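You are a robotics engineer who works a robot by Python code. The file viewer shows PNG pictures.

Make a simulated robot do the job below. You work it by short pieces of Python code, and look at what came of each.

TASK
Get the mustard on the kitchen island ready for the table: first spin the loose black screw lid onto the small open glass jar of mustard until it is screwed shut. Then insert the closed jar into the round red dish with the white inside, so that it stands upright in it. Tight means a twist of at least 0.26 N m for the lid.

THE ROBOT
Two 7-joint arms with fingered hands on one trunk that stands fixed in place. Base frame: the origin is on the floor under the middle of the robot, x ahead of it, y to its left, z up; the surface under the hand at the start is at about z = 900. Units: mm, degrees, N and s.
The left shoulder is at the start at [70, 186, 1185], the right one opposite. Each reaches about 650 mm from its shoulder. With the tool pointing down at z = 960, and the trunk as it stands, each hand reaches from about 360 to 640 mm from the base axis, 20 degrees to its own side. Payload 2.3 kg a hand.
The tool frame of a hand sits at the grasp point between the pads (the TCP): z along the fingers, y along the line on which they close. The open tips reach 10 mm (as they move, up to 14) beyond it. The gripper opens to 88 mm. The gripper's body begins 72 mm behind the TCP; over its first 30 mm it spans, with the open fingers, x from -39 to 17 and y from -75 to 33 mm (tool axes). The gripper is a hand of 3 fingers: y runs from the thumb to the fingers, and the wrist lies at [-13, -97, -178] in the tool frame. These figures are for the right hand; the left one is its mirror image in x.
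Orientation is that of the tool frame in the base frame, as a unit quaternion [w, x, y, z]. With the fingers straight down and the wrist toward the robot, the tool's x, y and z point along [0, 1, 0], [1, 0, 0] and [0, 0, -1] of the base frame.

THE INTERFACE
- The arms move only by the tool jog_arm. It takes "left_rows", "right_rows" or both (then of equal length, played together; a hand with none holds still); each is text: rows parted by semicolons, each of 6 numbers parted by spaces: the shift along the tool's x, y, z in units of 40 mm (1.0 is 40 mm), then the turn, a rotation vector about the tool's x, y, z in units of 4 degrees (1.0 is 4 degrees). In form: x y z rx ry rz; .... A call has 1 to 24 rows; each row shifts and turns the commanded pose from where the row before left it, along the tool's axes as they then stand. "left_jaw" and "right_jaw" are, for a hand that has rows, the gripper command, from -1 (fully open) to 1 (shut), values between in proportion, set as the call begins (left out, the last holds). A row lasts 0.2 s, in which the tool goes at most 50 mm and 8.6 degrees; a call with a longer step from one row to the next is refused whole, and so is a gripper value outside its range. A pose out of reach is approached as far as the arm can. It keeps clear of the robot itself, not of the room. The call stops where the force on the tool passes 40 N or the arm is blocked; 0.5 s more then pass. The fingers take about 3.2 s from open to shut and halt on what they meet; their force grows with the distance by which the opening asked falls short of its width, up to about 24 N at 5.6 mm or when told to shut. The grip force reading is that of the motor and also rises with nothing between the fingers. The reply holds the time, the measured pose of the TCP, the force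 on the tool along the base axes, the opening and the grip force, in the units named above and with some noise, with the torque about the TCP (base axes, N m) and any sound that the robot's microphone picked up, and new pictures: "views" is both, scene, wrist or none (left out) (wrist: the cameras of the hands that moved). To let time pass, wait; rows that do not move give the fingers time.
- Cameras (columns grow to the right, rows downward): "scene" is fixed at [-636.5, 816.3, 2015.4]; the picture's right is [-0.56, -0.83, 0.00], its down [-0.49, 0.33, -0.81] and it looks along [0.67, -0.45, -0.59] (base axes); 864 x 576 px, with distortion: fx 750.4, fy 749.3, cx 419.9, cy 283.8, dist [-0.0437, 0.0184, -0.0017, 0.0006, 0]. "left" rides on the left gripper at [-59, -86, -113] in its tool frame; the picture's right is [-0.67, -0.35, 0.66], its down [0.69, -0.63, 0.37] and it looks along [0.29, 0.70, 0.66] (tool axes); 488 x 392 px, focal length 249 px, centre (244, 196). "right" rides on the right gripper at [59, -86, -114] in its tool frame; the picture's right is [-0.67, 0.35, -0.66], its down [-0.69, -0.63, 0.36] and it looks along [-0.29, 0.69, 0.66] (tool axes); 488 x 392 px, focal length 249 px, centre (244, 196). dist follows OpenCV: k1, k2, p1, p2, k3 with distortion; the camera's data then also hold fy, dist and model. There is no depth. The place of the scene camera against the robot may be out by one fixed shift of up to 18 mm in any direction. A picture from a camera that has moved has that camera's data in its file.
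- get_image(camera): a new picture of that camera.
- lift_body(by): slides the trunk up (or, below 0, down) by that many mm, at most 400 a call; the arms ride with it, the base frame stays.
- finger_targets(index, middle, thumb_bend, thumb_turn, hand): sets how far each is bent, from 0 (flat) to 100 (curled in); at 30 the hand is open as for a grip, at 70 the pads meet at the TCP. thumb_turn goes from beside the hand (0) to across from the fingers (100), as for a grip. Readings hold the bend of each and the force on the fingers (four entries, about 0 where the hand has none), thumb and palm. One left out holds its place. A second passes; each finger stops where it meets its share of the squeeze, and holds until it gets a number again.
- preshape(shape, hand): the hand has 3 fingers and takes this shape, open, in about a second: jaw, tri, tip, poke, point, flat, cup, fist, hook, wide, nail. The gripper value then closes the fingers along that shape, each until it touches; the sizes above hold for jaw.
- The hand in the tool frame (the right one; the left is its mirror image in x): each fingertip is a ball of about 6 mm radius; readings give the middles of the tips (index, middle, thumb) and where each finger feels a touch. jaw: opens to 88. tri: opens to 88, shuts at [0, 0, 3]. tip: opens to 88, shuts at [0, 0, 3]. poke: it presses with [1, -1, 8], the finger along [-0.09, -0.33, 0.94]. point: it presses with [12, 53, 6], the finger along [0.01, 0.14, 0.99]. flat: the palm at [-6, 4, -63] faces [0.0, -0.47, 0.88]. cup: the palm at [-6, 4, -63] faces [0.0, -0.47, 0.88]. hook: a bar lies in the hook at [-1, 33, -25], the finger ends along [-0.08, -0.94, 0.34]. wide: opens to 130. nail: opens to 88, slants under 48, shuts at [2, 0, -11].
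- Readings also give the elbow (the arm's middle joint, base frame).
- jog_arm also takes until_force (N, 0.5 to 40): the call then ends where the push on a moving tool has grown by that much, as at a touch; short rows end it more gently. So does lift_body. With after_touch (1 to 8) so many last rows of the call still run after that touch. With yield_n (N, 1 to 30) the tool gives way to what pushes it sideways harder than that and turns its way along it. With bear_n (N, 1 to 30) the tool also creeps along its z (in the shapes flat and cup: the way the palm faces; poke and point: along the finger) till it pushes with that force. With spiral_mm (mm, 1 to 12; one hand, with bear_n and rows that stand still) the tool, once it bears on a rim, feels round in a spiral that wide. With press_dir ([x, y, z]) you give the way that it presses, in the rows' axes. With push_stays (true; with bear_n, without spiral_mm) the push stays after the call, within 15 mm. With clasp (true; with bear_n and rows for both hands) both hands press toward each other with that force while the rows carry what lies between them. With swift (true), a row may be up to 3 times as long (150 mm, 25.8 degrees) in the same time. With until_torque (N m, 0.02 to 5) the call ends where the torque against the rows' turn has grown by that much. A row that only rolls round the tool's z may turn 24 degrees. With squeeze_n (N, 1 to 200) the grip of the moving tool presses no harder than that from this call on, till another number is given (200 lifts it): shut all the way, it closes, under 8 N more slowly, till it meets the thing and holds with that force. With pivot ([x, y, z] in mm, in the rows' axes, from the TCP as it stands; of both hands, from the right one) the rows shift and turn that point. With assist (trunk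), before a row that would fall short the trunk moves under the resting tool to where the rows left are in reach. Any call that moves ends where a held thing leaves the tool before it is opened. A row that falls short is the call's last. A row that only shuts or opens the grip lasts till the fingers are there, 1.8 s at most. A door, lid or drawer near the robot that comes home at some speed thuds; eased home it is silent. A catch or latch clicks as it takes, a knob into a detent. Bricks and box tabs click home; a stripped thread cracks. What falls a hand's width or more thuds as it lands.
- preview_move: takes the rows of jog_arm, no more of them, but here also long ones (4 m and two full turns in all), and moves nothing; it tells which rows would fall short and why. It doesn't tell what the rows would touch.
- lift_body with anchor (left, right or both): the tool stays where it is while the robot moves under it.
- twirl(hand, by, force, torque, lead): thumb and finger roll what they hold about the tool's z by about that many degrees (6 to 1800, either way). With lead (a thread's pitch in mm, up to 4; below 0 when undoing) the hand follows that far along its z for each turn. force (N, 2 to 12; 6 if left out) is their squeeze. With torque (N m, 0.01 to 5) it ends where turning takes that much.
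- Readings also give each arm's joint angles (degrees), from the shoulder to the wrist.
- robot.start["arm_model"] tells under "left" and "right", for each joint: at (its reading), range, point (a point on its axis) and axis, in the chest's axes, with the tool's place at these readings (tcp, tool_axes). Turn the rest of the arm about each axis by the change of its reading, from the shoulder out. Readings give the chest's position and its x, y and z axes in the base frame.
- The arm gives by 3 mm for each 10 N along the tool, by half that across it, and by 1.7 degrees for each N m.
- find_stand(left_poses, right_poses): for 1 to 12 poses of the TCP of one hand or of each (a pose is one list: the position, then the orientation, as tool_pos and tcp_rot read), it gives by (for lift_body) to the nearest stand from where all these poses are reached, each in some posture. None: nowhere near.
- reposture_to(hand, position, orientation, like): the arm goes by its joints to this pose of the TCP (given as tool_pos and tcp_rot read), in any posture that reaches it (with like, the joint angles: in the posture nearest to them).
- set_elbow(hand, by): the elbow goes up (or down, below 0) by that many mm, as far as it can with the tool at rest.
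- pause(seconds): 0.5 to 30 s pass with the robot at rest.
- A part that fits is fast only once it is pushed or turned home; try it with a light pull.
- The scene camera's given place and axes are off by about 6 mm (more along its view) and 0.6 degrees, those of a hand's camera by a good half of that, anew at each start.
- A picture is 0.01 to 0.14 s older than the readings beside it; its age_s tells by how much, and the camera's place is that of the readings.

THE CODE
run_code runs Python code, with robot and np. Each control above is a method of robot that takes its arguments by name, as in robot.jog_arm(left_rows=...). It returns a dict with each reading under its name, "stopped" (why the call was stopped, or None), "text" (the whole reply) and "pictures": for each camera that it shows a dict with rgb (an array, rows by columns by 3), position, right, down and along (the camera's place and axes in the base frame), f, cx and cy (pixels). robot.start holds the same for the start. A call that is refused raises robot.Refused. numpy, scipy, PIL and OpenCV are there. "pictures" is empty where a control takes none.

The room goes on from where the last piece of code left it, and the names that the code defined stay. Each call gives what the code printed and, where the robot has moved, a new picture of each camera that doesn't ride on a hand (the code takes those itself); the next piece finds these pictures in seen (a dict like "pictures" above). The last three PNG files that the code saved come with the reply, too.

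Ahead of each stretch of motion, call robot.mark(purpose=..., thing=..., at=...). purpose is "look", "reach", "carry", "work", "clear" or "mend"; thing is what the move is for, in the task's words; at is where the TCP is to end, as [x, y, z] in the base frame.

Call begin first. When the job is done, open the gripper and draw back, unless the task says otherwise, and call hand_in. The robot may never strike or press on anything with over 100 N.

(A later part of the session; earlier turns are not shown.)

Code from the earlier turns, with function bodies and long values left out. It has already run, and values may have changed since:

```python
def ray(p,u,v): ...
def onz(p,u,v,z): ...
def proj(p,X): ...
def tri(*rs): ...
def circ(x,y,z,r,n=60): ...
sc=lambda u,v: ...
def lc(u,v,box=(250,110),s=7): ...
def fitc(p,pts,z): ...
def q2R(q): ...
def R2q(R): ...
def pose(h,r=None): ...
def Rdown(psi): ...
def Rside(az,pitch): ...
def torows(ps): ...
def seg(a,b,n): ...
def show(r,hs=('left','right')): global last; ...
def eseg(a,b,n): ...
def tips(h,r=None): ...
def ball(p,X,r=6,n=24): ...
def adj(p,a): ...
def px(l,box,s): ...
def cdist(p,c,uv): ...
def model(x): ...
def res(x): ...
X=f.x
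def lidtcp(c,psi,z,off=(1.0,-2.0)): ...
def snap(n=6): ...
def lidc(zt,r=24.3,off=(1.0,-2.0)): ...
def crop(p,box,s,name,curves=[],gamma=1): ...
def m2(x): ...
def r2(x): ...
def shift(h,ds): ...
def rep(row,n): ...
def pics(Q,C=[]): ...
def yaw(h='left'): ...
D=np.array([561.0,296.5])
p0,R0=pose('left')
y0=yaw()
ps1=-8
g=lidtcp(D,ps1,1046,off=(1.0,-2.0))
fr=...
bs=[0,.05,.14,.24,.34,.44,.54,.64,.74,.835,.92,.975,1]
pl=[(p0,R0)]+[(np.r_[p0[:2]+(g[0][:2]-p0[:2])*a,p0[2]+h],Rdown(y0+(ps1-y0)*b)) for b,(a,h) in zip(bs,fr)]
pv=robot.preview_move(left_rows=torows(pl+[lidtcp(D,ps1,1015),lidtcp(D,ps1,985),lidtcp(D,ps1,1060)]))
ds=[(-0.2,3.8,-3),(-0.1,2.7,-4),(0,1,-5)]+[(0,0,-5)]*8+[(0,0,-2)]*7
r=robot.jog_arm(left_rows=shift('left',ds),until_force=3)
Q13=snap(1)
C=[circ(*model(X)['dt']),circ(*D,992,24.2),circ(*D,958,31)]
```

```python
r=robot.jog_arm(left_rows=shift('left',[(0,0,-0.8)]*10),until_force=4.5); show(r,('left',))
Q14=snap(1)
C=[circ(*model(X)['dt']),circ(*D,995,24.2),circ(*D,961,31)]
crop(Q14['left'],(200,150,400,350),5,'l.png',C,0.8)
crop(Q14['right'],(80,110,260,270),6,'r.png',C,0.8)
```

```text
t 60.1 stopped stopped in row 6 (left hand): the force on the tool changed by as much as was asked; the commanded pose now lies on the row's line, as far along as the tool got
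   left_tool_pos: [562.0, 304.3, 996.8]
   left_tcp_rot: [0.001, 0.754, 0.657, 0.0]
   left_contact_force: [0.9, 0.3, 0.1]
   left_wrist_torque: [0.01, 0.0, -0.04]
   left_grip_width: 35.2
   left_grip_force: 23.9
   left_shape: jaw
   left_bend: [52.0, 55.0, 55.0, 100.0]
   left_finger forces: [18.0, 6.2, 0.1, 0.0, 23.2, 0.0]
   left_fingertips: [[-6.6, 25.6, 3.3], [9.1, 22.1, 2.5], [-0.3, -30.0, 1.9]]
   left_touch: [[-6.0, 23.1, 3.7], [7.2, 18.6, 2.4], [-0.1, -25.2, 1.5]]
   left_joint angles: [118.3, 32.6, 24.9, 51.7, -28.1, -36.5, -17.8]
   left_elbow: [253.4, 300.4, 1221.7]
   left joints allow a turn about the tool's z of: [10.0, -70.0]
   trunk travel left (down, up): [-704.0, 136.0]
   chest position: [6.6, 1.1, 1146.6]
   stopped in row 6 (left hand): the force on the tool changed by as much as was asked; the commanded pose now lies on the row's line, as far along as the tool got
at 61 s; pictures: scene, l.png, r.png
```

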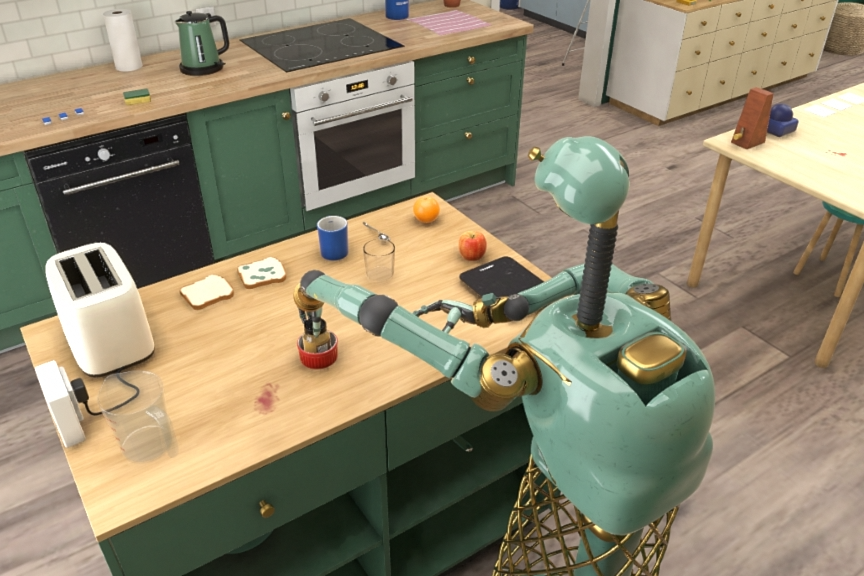

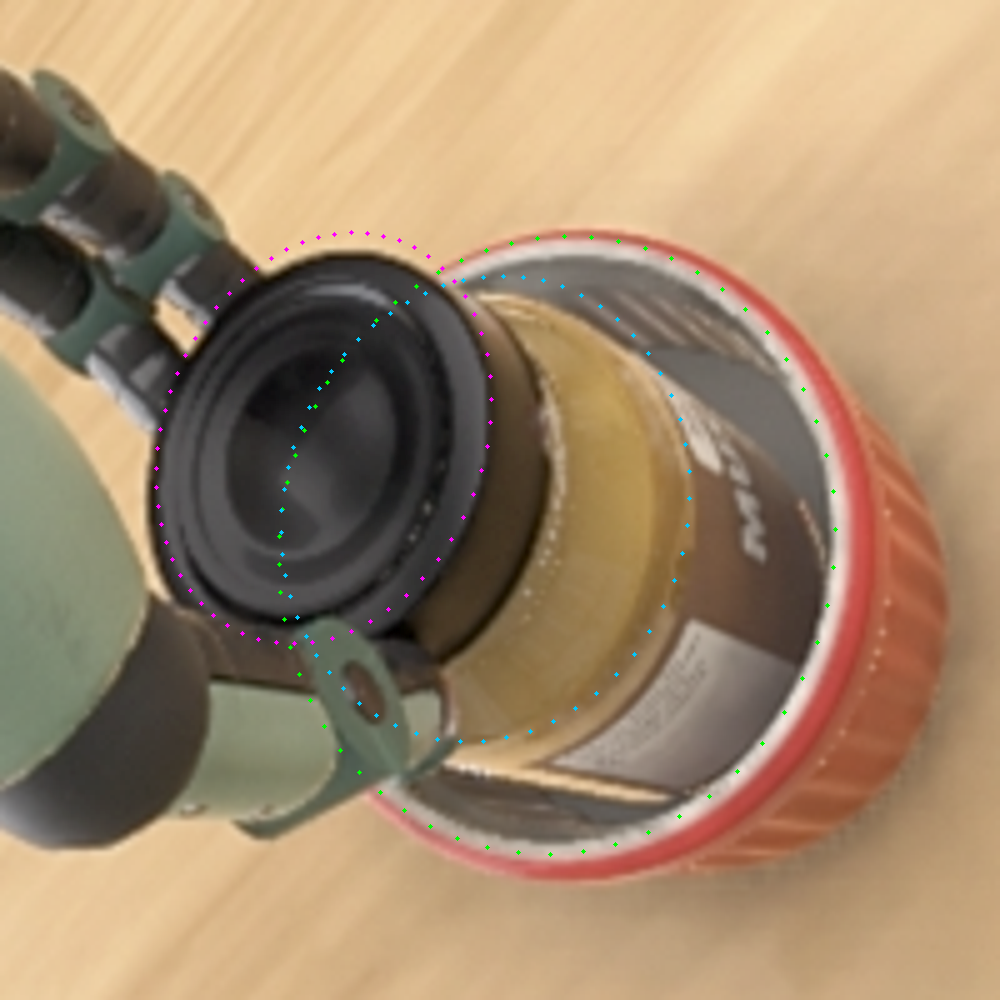

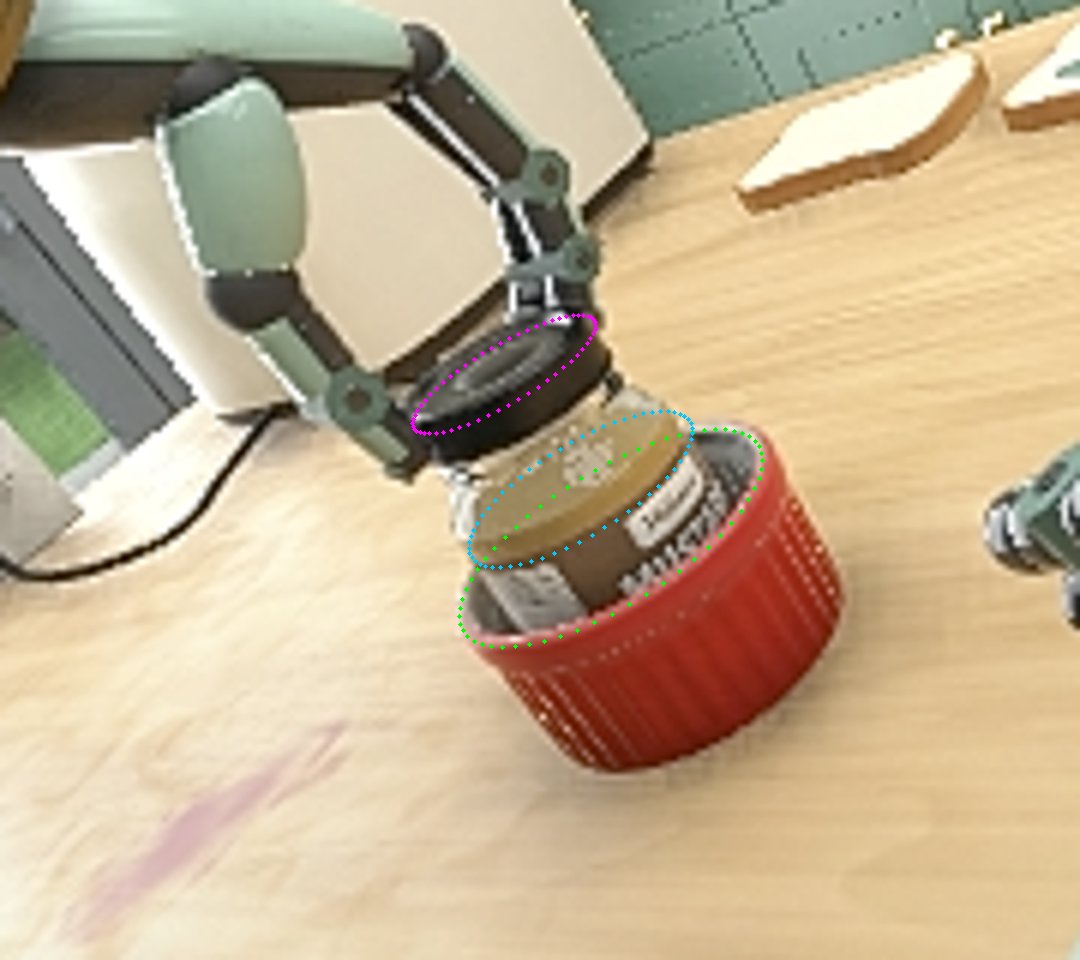

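```python
ds=[(0,0,10),(-2,0,22),(-12,0,26),(-28,2,22),(-35,3,14),(-30,3,6),(-13,2,0)]
rows='0 0 0 0 0 0; '+shift('left',ds)
pv=robot.preview_move(left_rows=rows); print(pv['text'])
if 'short' not in pv['text']:
    robot.mark(purpose='clear',thing='closed mustard jar',at=[442,314,1097])
    r=robot.jog_arm(left_rows=rows,left_jaw=-1); show(r)
    Q15=snap(2)
    crop(Q15['left'],(230,130,410,310),5,'l.png',[],0.9)
    crop(Q15['right'],(120,130,250,260),7,'r.png',[circ(*model(X)['dt']),circ(*model(X)['db'])],0.9)
    s=robot.get_image(camera='scene')['pictures']['scene']; crop(s,(270,300,370,390),9,'s.png')
```

```text
every row is in reach
left fingertips at the last pose, as now bent (base frame): [[466.0, 304.0, 1092.0], [464.0, 320.0, 1092.0], [412.0, 318.0, 1092.0]]
t 66.9 stopped None
   left_tool_pos: [440.8, 312.4, 1094.8]
   left_tcp_rot: [0.0, 0.754, 0.657, 0.0]
   left_contact_force: [0.9, -0.6, 0.0]
   left_wrist_torque: [-0.01, -0.02, -0.01]
   left_grip_width: 79.8
   left_grip_force: 0.1
   left_shape: jaw
   left_bend: [31.0, 30.0, 35.0, 97.0]
   left_finger forces: [0.0, 0.0, 0.0, 0.0, 0.0, 0.0]
   left_fingertips: [[-4.7, 50.2, 1.9], [9.1, 50.0, 3.4], [0.0, -50.1, 1.3]]
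   left_joint angles: [167.2, 40.6, 1.6, 93.6, -37.7, -38.4, -6.2]
   left_elbow: [132.8, 336.2, 1309.3]
   right_tool_pos: [410.9, 110.0, 998.7]
   right_tcp_rot: [-0.4, 0.583, 0.578, 0.408]
   right_contact_force: [0.2, 0.3, 0.1]
   right_wrist_torque: [-0.02, 0.06, 0.0]
   right_grip_width: 81.2
   right_grip_force: 0.0
   right_shape: jaw
   right_bend: [31.0, 30.0, 36.0, 97.0]
   right_finger forces: [0.1, 0.0, 0.0, 0.1, 0.1, 0.0]
   right_fingertips: [[4.7, 48.0, 3.7], [-9.1, 49.8, 3.1], [-0.3, -50.6, 1.5]]
   right_joint angles: [71.8, 27.0, 85.6, 112.0, -0.9, 37.1, -25.1]
   right_elbow: [272.8, -268.0, 1074.5]
   left joints allow a turn about the tool's z of: [60.0, -130.0]
   trunk travel left (down, up): [-704.0, 136.0]
   chest position: [6.1, 2.3, 1146.1]
at 68 s; pictures: scene, l.png, r.png, s.png
```

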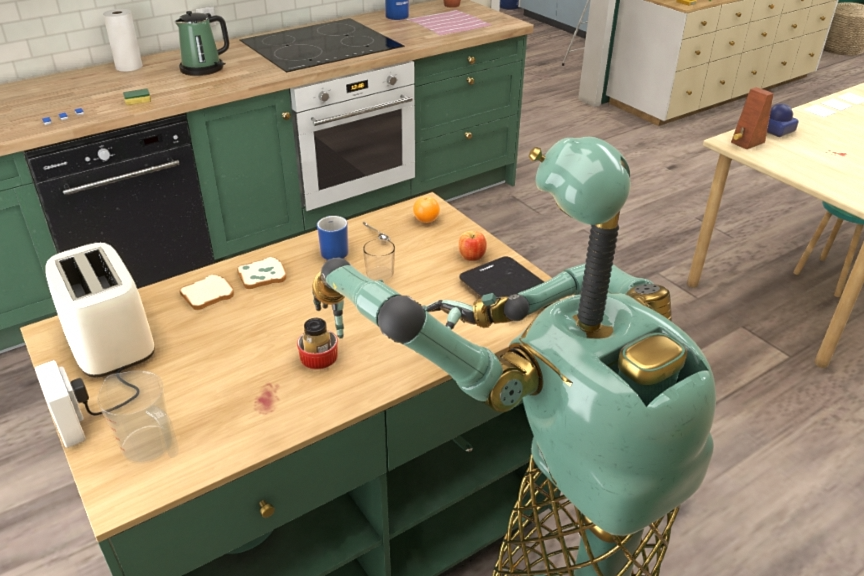

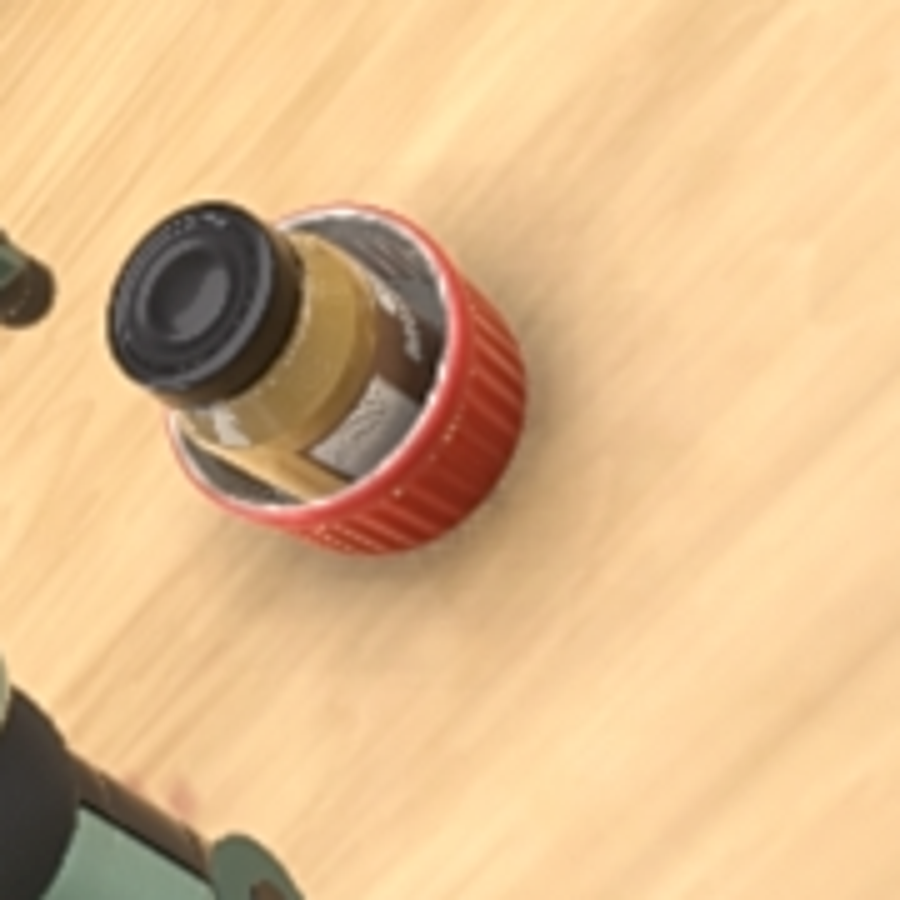

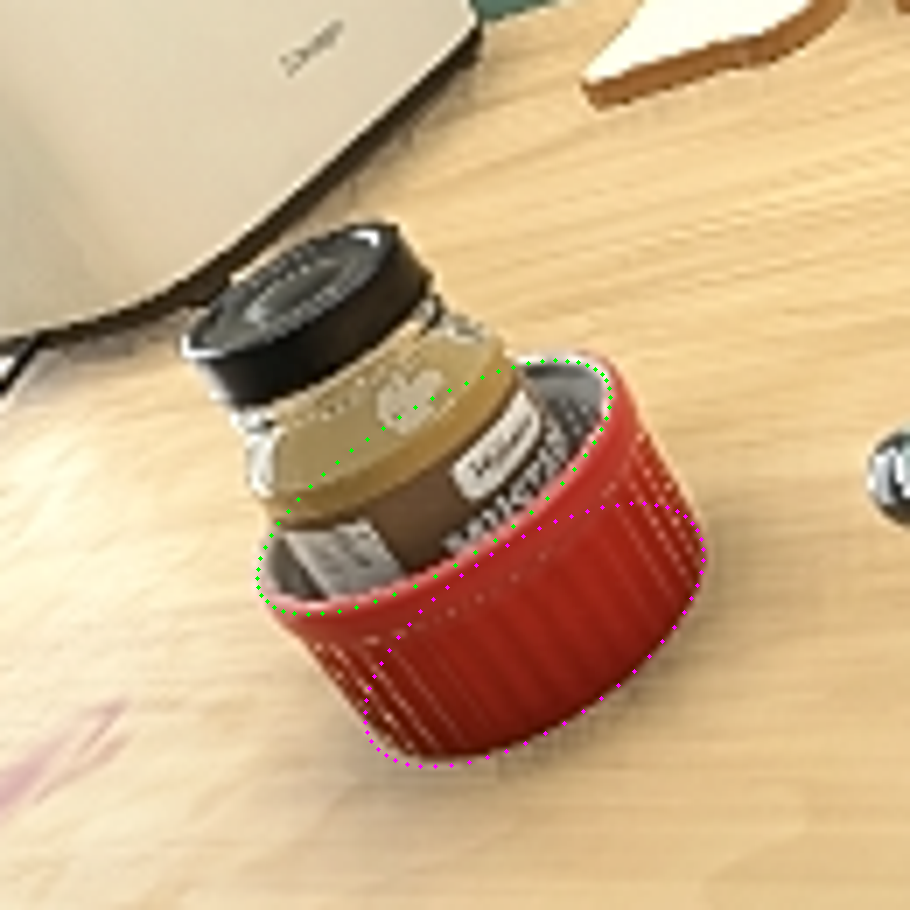

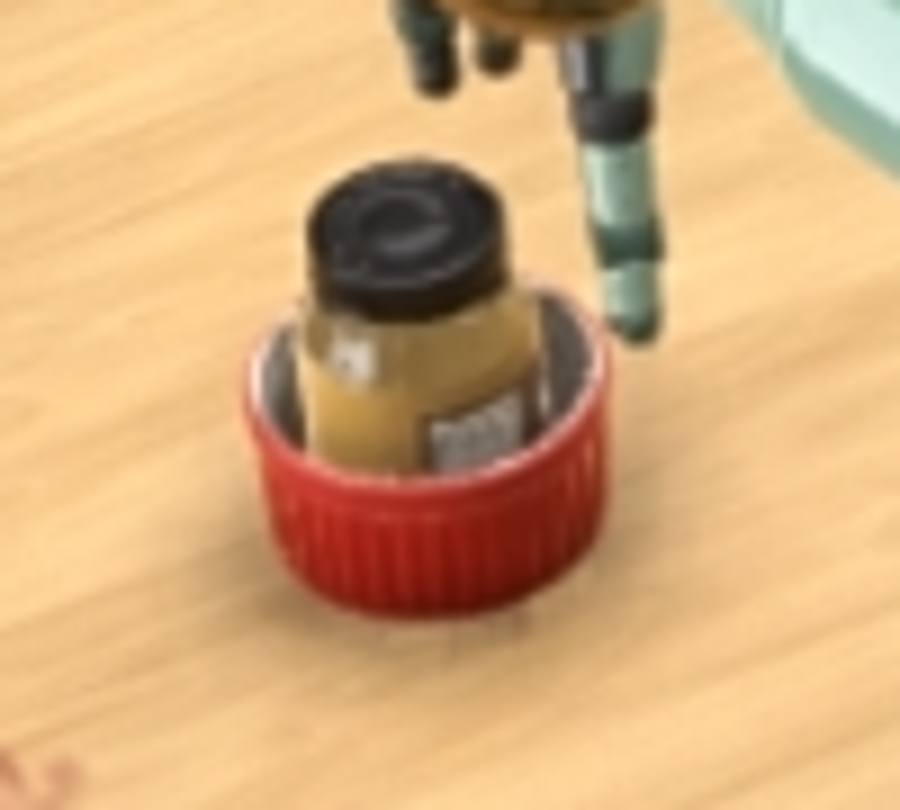

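Request:
hand_in()

```text
Handed in.
```

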